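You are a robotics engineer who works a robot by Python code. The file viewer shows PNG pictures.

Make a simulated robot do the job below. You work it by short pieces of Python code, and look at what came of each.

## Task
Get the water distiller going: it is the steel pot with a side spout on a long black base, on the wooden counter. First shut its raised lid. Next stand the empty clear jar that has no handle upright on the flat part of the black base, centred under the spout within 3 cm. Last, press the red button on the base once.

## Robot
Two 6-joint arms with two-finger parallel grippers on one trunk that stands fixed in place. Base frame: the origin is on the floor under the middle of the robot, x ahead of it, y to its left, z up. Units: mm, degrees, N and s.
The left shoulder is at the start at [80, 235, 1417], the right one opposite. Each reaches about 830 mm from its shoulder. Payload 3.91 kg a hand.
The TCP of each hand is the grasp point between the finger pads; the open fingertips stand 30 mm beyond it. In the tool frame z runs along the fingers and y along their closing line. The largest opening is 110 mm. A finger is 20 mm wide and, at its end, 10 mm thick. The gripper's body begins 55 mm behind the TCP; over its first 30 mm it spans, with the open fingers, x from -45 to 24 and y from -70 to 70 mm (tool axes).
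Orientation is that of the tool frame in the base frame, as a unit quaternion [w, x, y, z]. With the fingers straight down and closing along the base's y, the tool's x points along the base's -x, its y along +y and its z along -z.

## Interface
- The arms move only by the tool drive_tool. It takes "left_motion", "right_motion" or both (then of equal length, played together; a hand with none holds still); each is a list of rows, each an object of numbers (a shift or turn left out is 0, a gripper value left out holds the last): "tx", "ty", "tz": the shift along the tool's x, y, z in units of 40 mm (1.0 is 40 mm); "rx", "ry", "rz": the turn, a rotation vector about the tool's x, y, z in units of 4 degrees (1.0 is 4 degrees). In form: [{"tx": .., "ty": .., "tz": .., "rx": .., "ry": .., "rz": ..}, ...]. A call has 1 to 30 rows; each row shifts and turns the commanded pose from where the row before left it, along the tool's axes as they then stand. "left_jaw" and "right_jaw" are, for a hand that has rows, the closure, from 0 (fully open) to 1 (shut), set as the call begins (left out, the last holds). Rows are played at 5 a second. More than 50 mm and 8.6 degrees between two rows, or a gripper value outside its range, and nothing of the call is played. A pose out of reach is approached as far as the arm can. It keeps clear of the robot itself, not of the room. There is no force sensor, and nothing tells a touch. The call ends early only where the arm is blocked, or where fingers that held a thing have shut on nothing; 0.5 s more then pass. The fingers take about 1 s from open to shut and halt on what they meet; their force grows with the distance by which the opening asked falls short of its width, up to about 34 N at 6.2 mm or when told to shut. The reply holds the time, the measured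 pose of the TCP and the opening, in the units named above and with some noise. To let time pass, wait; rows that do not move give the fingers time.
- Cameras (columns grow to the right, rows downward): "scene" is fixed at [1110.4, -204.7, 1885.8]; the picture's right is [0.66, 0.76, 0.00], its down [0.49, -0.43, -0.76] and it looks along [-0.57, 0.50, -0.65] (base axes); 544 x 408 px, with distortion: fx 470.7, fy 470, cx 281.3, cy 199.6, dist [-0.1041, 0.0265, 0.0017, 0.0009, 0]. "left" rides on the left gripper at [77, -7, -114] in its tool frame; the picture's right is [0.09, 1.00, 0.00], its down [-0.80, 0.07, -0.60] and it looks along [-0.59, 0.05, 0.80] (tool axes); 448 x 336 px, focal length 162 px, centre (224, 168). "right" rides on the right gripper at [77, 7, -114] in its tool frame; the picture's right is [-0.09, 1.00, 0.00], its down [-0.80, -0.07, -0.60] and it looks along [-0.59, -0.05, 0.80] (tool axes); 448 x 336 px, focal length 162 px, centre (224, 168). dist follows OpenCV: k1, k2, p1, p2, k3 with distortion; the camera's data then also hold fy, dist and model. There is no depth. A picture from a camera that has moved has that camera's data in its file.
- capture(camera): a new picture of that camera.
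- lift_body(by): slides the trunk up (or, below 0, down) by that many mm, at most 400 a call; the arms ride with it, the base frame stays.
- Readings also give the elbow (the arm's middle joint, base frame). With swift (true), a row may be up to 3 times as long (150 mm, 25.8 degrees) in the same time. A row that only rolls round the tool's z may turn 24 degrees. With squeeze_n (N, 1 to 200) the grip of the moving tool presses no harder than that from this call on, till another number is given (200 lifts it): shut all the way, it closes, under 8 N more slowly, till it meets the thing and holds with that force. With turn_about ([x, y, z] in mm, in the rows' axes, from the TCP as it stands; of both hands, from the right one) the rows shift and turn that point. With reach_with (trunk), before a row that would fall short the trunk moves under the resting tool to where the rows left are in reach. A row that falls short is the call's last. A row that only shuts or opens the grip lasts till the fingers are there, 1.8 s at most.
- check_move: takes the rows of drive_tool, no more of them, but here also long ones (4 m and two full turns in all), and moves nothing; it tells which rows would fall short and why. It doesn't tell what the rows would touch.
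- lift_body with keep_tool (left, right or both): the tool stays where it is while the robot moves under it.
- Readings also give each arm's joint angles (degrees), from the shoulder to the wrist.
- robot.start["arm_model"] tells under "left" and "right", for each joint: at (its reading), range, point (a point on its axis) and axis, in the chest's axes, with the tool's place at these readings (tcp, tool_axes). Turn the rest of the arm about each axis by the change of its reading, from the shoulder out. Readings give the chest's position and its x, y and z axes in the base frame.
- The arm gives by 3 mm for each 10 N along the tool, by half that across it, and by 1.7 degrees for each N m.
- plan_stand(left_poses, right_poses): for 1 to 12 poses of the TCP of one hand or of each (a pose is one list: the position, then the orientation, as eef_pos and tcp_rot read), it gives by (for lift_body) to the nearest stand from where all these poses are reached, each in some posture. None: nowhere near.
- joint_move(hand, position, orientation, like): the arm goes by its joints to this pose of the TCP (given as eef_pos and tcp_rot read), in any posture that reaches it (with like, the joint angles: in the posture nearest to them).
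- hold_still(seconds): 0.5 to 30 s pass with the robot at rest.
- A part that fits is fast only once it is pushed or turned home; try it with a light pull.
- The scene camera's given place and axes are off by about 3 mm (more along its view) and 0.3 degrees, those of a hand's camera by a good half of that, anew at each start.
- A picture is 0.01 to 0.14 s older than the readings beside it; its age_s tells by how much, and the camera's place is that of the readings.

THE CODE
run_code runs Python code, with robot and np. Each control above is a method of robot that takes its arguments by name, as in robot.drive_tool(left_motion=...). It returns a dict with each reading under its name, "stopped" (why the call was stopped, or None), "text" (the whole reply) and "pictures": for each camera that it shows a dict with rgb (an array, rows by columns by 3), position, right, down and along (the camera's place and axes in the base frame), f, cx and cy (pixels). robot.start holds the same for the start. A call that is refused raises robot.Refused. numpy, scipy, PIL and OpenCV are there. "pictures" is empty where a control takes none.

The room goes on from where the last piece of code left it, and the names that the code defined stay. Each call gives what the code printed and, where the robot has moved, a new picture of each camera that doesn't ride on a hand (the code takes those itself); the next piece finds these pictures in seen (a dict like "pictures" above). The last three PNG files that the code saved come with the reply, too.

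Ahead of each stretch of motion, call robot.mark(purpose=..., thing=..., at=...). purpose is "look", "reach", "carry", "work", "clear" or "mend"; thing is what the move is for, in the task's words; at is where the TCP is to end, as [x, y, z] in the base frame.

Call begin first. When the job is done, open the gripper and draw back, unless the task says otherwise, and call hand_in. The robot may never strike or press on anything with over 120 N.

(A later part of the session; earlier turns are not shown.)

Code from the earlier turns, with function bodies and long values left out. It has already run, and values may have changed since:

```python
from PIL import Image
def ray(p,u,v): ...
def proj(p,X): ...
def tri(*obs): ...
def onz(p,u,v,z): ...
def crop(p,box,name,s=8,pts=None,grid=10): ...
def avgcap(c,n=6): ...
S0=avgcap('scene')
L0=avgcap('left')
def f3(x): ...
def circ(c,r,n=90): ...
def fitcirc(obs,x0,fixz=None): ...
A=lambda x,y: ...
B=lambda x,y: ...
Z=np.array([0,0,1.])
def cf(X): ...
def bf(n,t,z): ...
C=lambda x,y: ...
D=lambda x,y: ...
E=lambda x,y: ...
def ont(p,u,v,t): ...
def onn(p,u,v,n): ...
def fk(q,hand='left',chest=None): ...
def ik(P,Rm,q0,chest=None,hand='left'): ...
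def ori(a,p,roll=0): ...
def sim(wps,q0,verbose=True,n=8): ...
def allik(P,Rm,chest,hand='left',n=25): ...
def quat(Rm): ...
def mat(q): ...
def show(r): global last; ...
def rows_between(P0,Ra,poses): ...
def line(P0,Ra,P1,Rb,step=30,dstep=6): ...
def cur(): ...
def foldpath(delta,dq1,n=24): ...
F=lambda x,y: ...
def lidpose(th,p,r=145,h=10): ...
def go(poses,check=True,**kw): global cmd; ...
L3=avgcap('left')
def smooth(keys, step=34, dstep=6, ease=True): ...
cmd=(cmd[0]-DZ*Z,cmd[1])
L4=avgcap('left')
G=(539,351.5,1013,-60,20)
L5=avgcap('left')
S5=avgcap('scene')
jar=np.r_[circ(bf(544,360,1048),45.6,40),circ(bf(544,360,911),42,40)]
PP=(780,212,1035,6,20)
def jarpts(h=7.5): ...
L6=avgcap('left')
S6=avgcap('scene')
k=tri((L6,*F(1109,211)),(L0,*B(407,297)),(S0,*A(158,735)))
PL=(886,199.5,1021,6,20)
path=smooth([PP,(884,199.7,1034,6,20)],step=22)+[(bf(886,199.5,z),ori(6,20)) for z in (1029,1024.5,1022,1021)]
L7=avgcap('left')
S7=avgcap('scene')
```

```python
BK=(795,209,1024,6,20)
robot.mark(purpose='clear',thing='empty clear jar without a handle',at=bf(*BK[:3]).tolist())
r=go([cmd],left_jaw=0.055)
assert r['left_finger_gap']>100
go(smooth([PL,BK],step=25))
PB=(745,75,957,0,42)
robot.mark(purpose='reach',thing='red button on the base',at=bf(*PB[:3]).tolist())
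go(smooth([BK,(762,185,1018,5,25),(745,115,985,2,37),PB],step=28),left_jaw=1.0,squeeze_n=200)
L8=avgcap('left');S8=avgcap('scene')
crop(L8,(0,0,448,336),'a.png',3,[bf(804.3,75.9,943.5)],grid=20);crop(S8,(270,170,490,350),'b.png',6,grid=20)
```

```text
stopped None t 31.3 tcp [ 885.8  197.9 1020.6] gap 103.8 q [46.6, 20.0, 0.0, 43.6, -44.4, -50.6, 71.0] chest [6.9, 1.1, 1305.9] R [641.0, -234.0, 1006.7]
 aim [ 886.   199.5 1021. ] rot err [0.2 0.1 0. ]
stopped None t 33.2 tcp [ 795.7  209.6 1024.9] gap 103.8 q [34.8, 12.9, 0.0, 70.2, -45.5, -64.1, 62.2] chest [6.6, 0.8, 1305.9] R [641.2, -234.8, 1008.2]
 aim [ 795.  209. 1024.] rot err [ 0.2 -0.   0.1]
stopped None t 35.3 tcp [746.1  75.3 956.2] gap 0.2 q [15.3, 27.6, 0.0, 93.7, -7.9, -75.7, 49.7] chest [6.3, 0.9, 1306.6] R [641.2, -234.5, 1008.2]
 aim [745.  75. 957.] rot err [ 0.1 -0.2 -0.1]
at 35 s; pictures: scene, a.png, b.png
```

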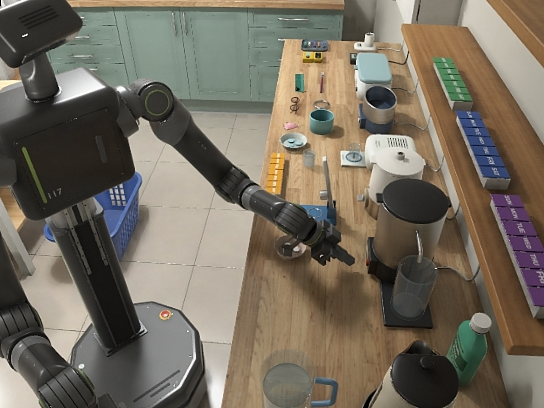

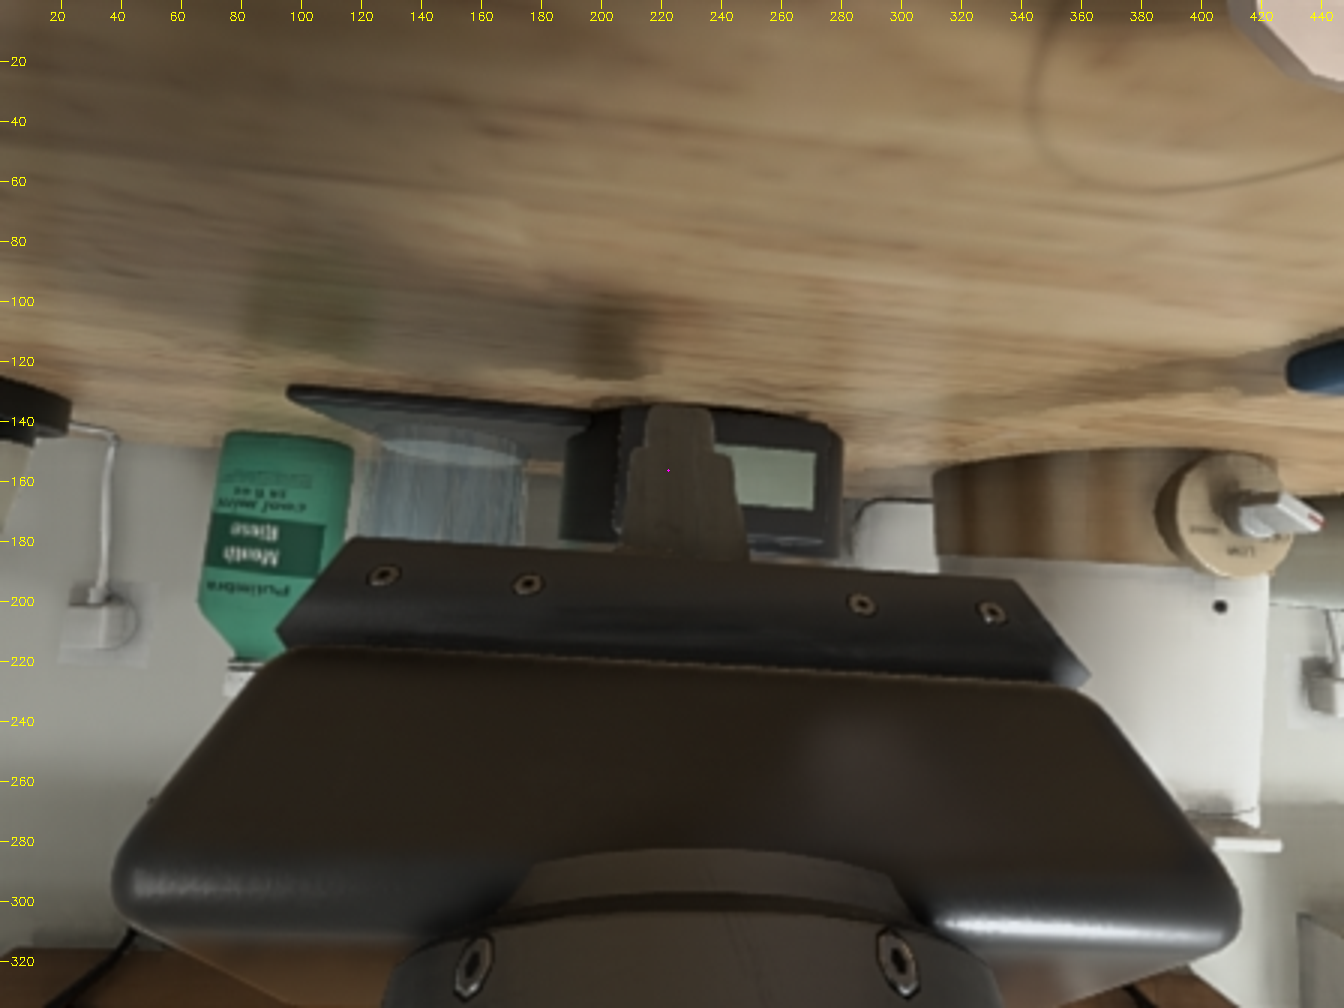

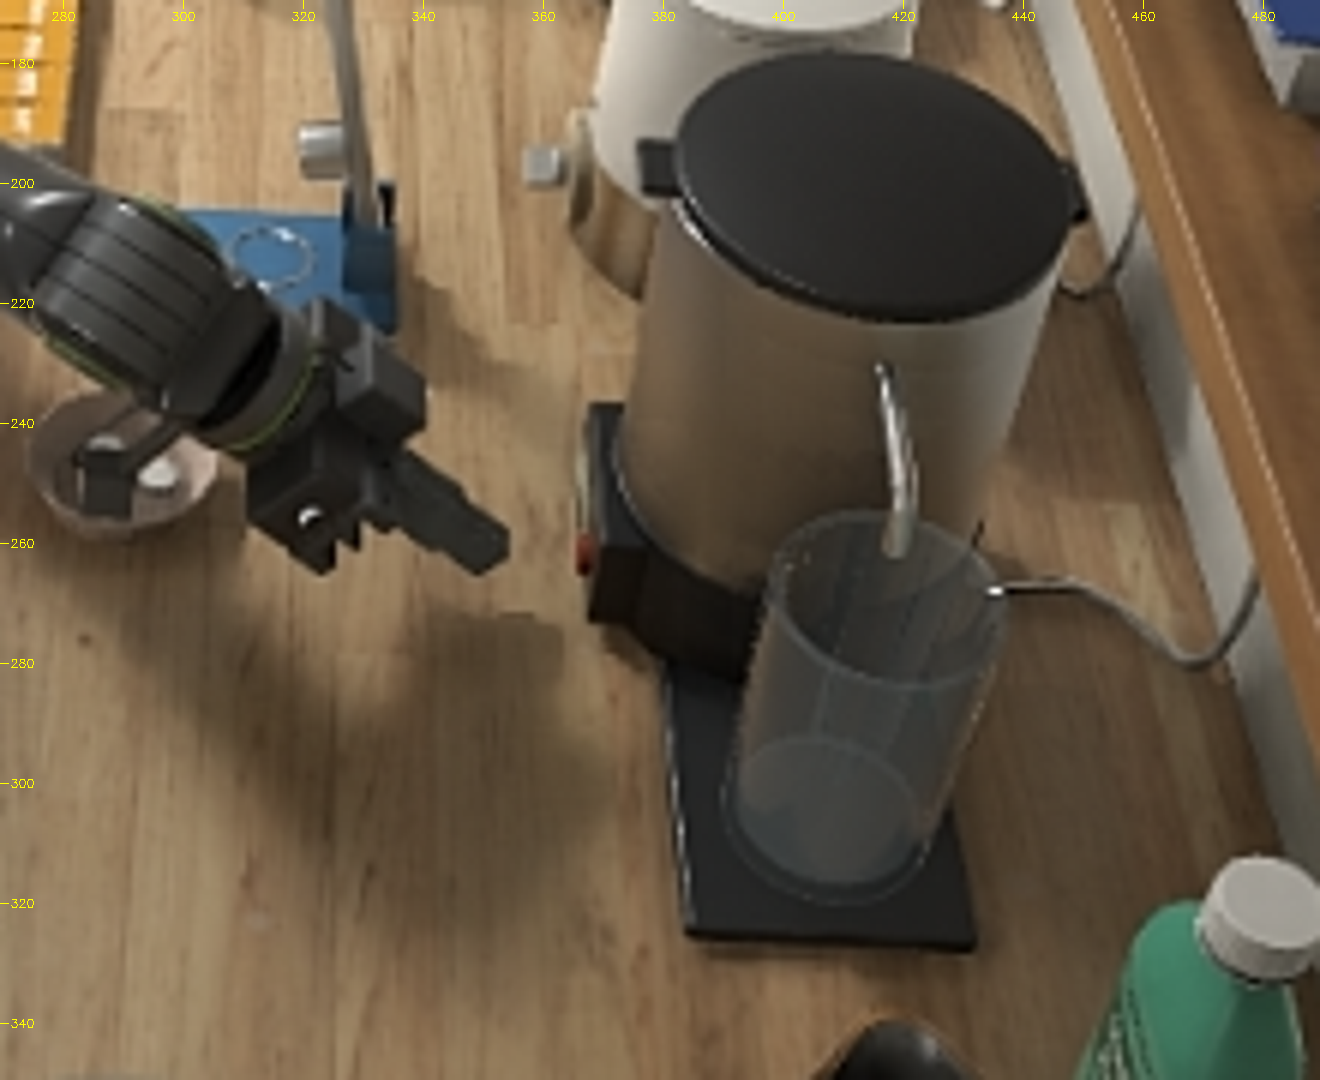

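```python
H=lambda x,y:(270+(x+.5)/6-.5,170+(y+.5)/6-.5)
jt=fitcirc([(S8,[H(767,590),H(790,540),H(860,509),H(940,525),H(995,572),H(1009,620),H(980,672),H(915,690),H(840,676),H(785,635)])],[775,497,1057,45],fixz=1057);print('jar rim',cf([jt[0][0],jt[0][1],1057]),jt[0][3],'spout (same camera)',cf(onz(S8,*H(896,548),1083.7)))
for n,o in [('disp a',[(L6,*F(1269,200)),(L8,*F(815,452))]),('disp b',[(L6,*F(1240,277)),(L8,*F(813,510))])]:
    k=tri(*o);print(n,cf(k[0]),k[1])
for n in (801,803,805): print(cf(onn(L6,*F(1109,211),n)))
print('finger',cf(onz(S8,*H(509,545),944)),'button',cf(onz(S8,*H(576,555),944)),'panel',cf(onz(S8,*H(591,555),944)))
crop(S8,(340,245,385,280),'a.png',24,grid=5);crop(L6,(335,35,435,115),'b.png',10)
```

```text
jar rim [ 905.6  191.9 1057. ] 46.64457000527106 spout (same camera) [ 903.6  190.2 1083.7]
disp a [807.7  13.7 930.8] [0.5, 0.5]
disp b [808.   13.4 955.2] [0.1, 0.1]
[801.   79.8 944.2]
[803.   77.8 943.4]
[805.   75.8 942.7]
finger [775.5  69.9 944. ] button [805.1  74.1 944. ] panel [811.9  73.6 944. ]
at 35 s; pictures: a.png, b.png
```

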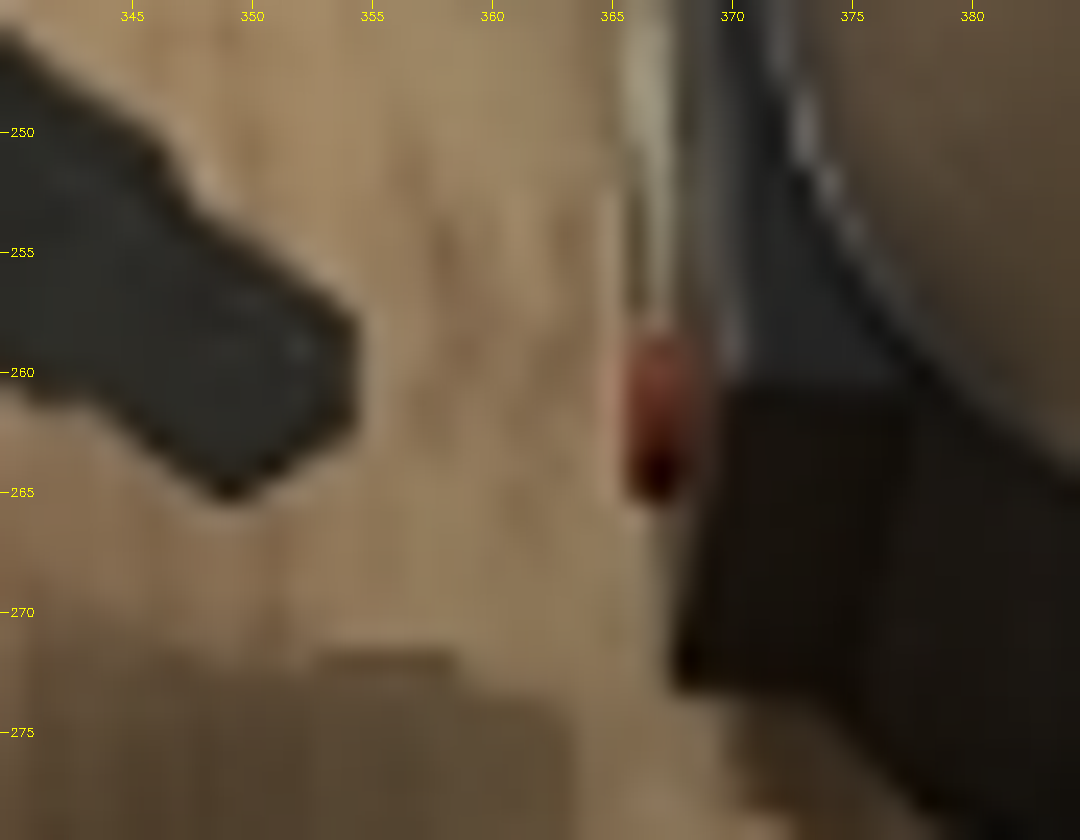

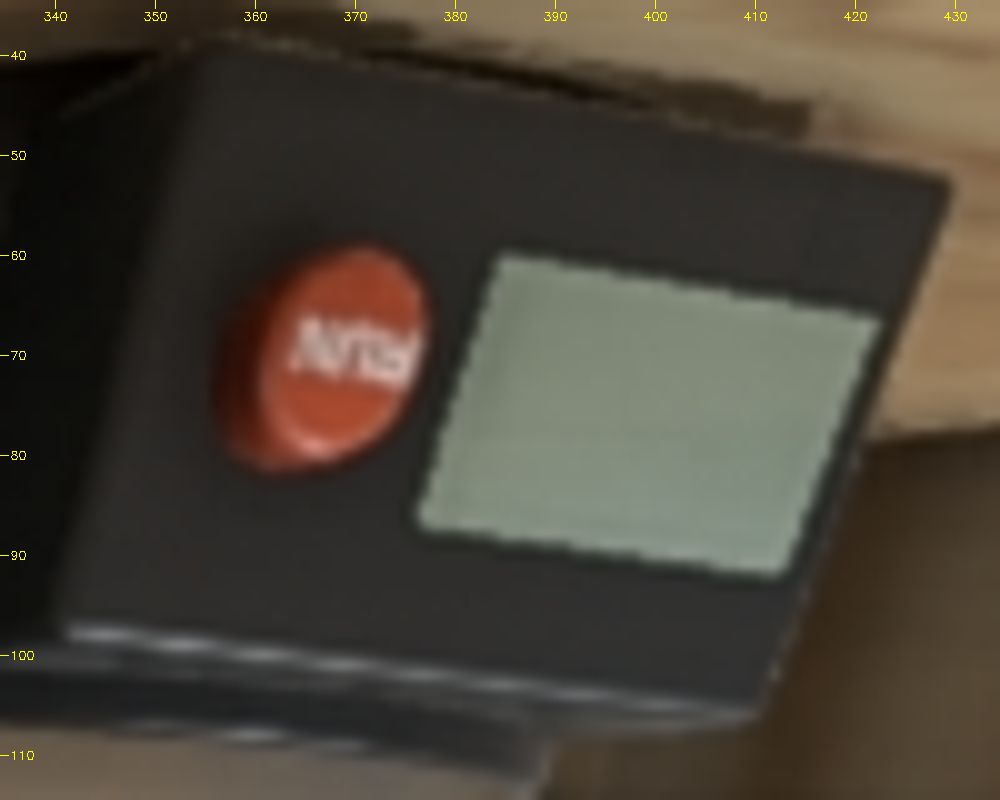

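```python
robot.mark(purpose='work',thing='red button on the base',at=bf(779.5,77,957).tolist())
go([(bf(n,t,957),ori(0,42)) for n,t in ((757,76),(768,77),(773,77),(777,77),(779.5,77))])
L9=avgcap('left');S9=avgcap('scene')
crop(L9,(170,110,300,200),'a.png',8);crop(S9,(340,230,400,290),'b.png',16,grid=5)
```

```text
stopped None t 36.5 tcp [777.3  76.9 956.7] gap 0.2 q [19.1, 29.6, 0.0, 86.2, -5.6, -72.1, 49.2] chest [4.8, 0.8, 1306.6] R [640.2, -235.3, 1007.3]
 aim [779.5  77.  957. ] rot err [ 0.2 -0.1 -0.1]
at 37 s; pictures: scene, a.png, b.png
```

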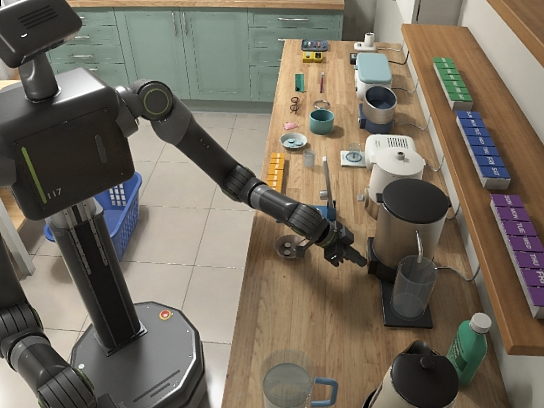

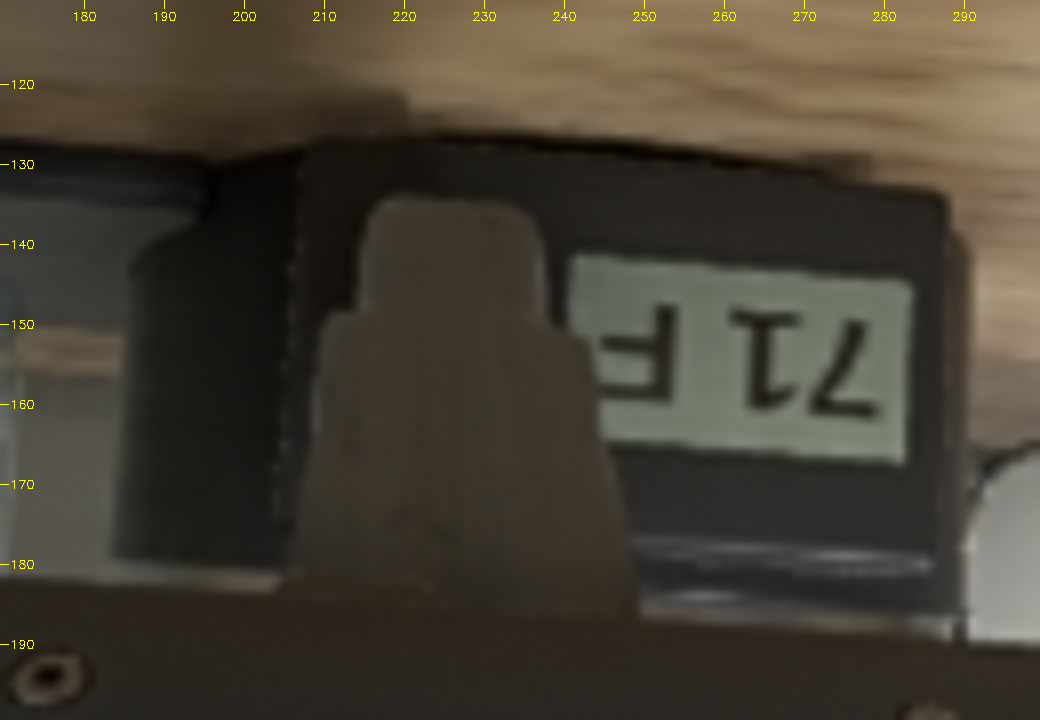

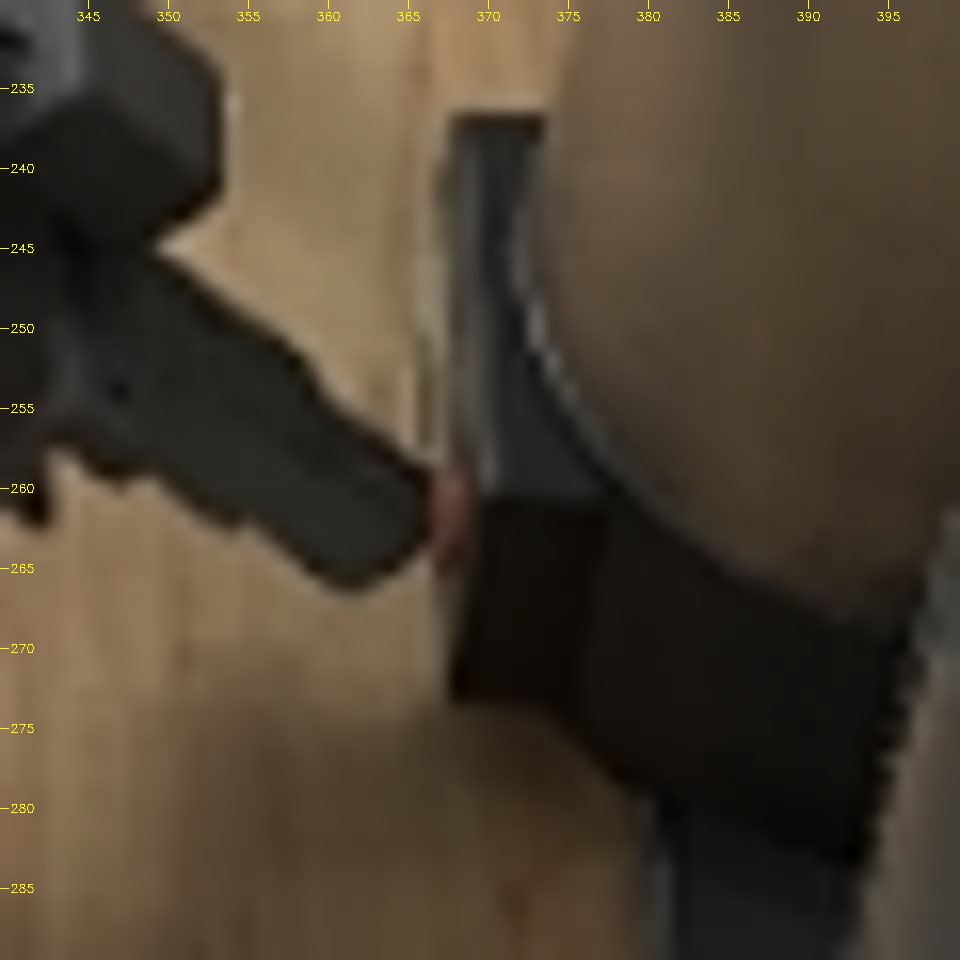

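```python
END=(670,100,1060,0,42)
robot.mark(purpose='clear',thing='red button on the base',at=bf(*END[:3]).tolist())
go([(bf(768,77,957),ori(0,42)),(bf(752,78,962),ori(0,42))])
go(smooth([(752,78,962,0,42),END],step=34),left_jaw=0.0)
L10=avgcap('left');S10=avgcap('scene')
crop(L10,(0,0,448,336),'a.png',3,grid=20);crop(S10,(220,100,544,408),'b.png',4,grid=20)
d=np.abs(S10['rgb'].astype(int)-S0['rgb'].astype(int)).max(2)
Image.fromarray(np.clip(d*4,0,255).astype(np.uint8)).resize((1088,816)).save('c.png')
```

```text
stopped None t 37.4 tcp [753.6  77.7 962. ] gap 0.2 q [16.7, 28.1, 0.0, 92.2, -7.3, -75.6, 49.4] chest [5.3, 1.3, 1306.6] R [640.6, -235.0, 1007.3]
 aim [752.  78. 962.] rot err [ 0.1 -0.2 -0.3]
stopped None t 38.9 tcp [ 671.1  101.1 1059.5] gap 110.0 q [19.3, 23.5, 0.0, 115.4, -11.5, -100.9, 43.1] chest [6.4, 0.9, 1306.9] R [640.5, -235.3, 1007.7]
 aim [ 670.  100. 1060.] rot err [0.2 0.1 0.4]
at 39 s; pictures: scene, a.png, b.png, c.png
```

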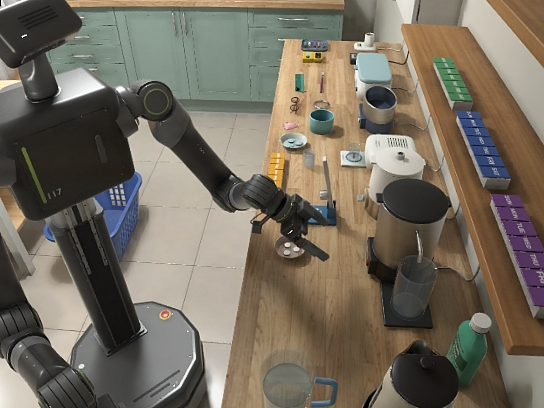

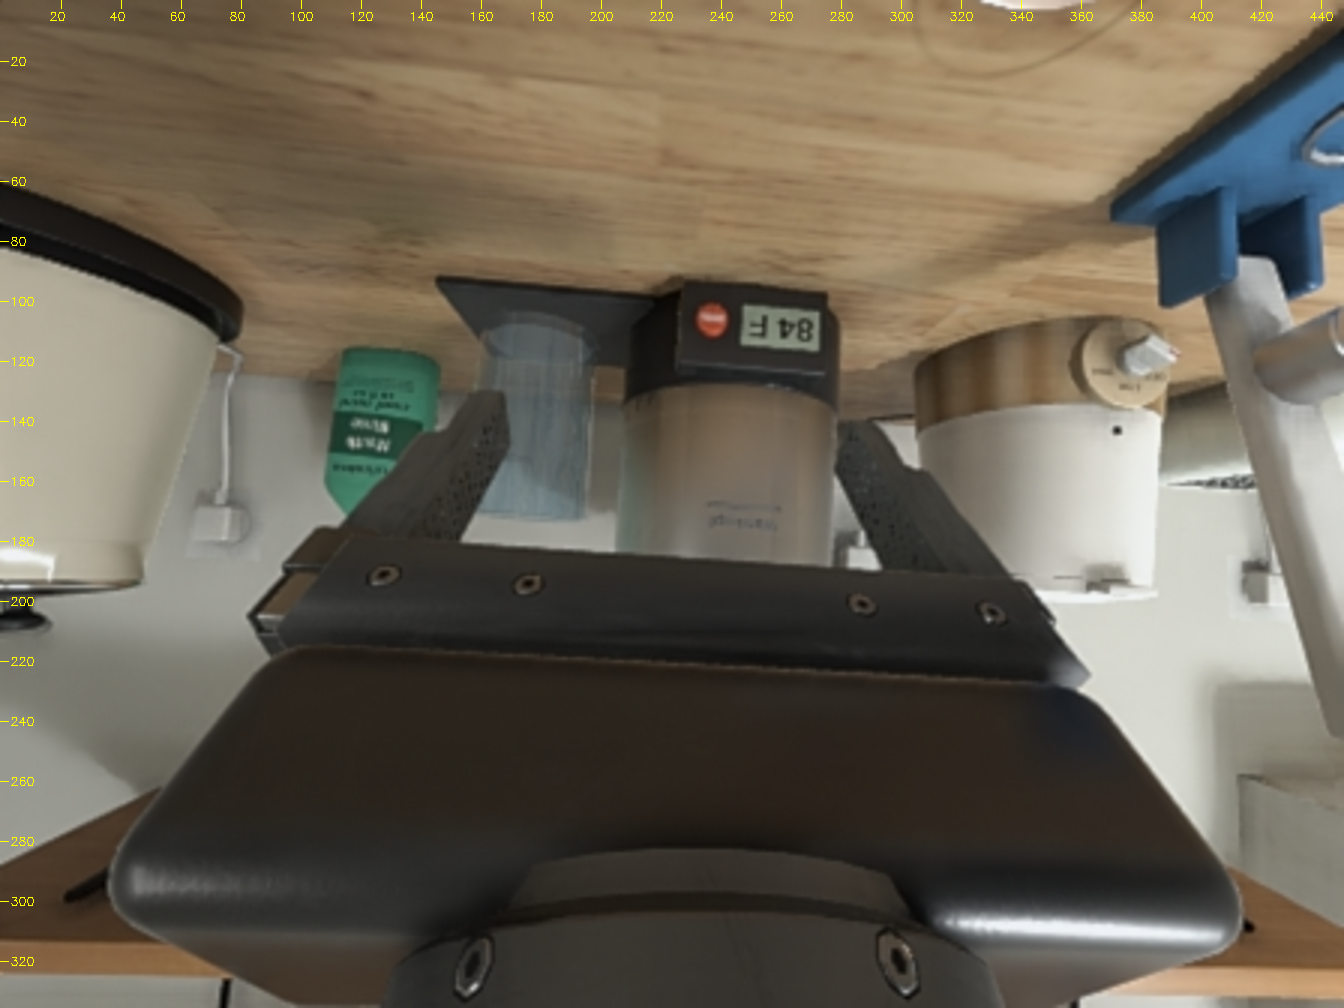

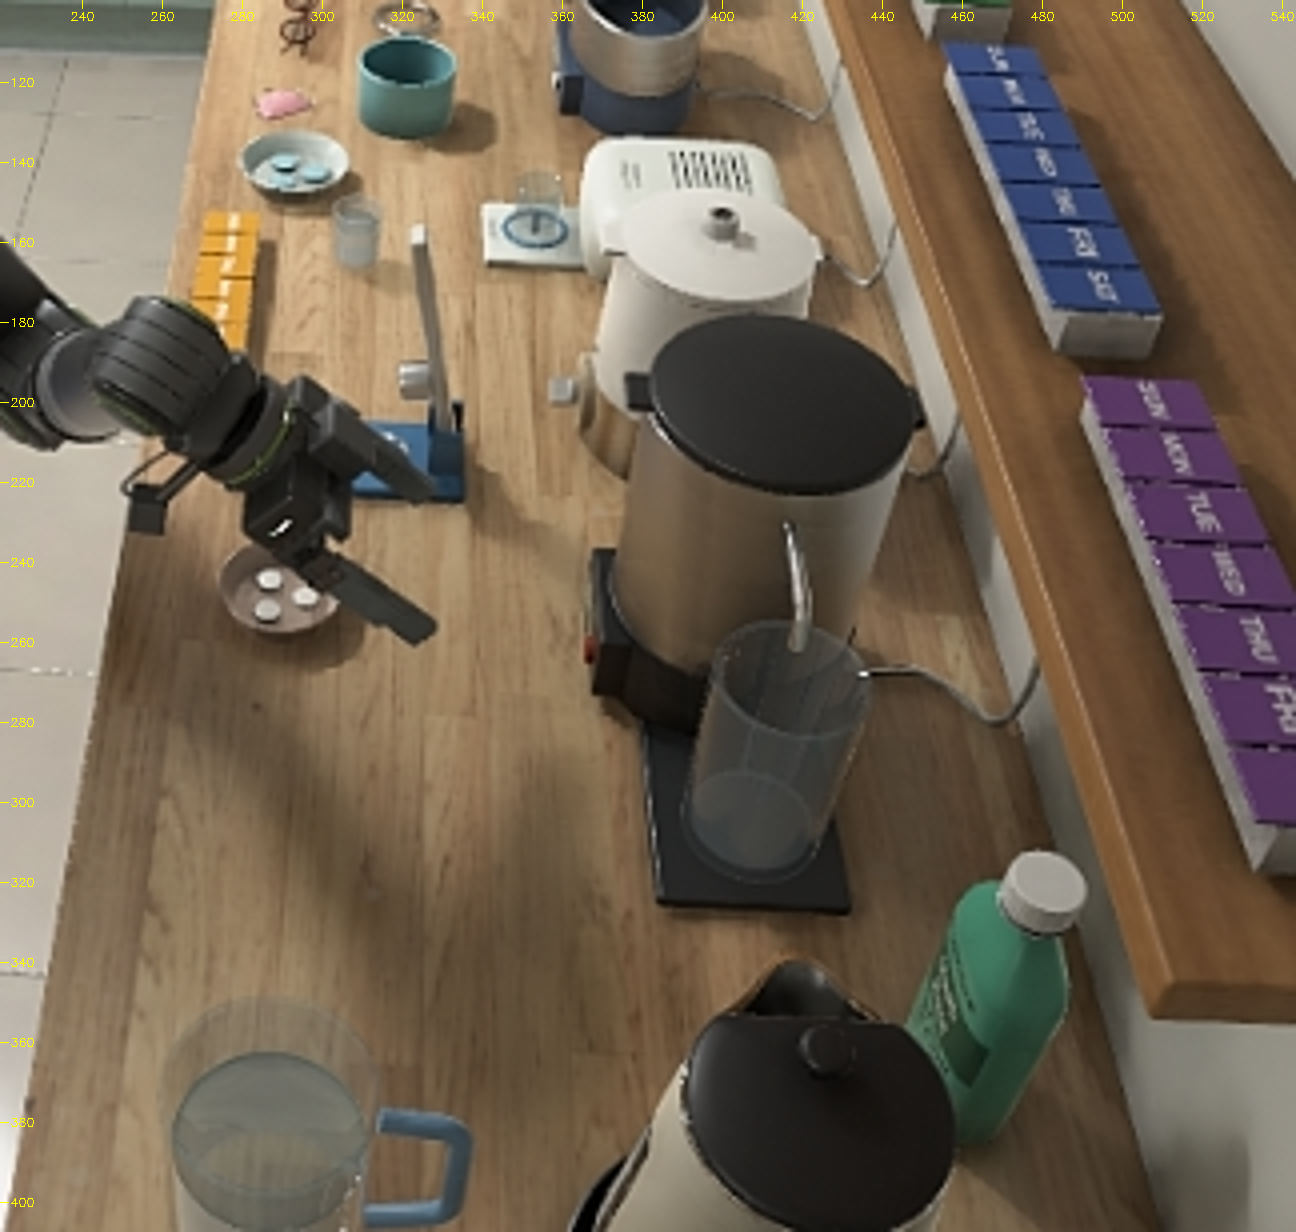

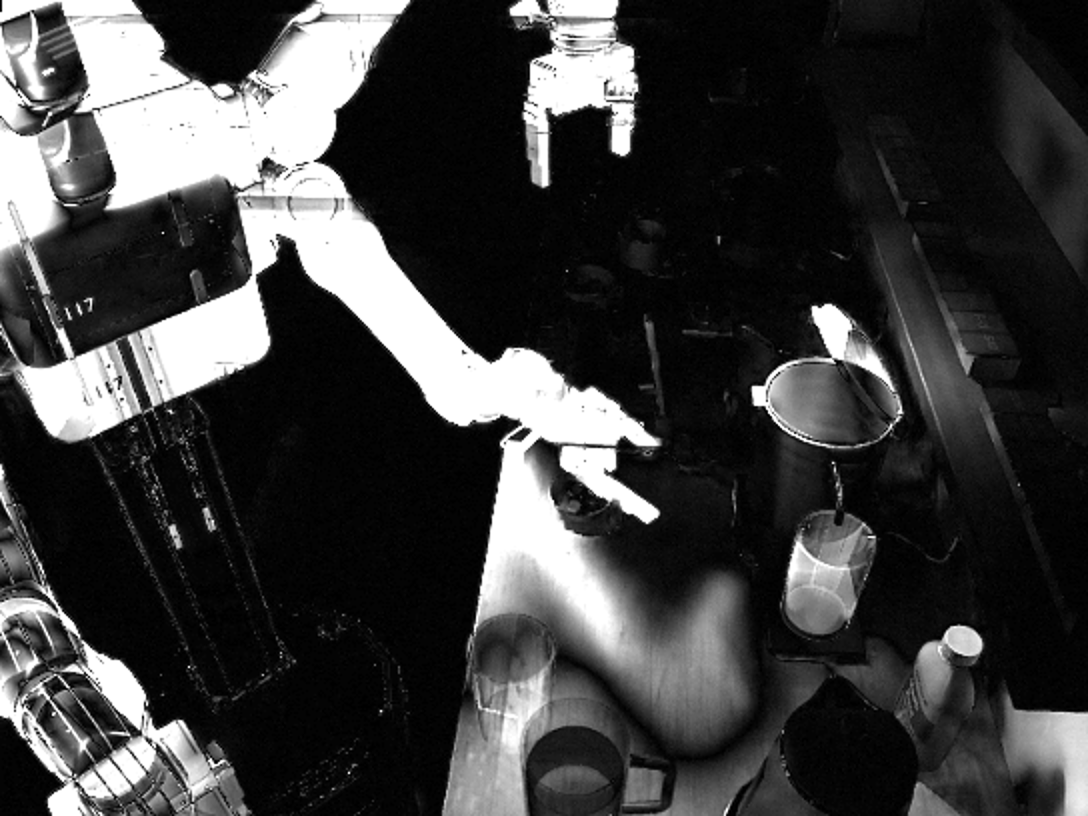

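Request:
hand_in()

```text
Handed in.
```

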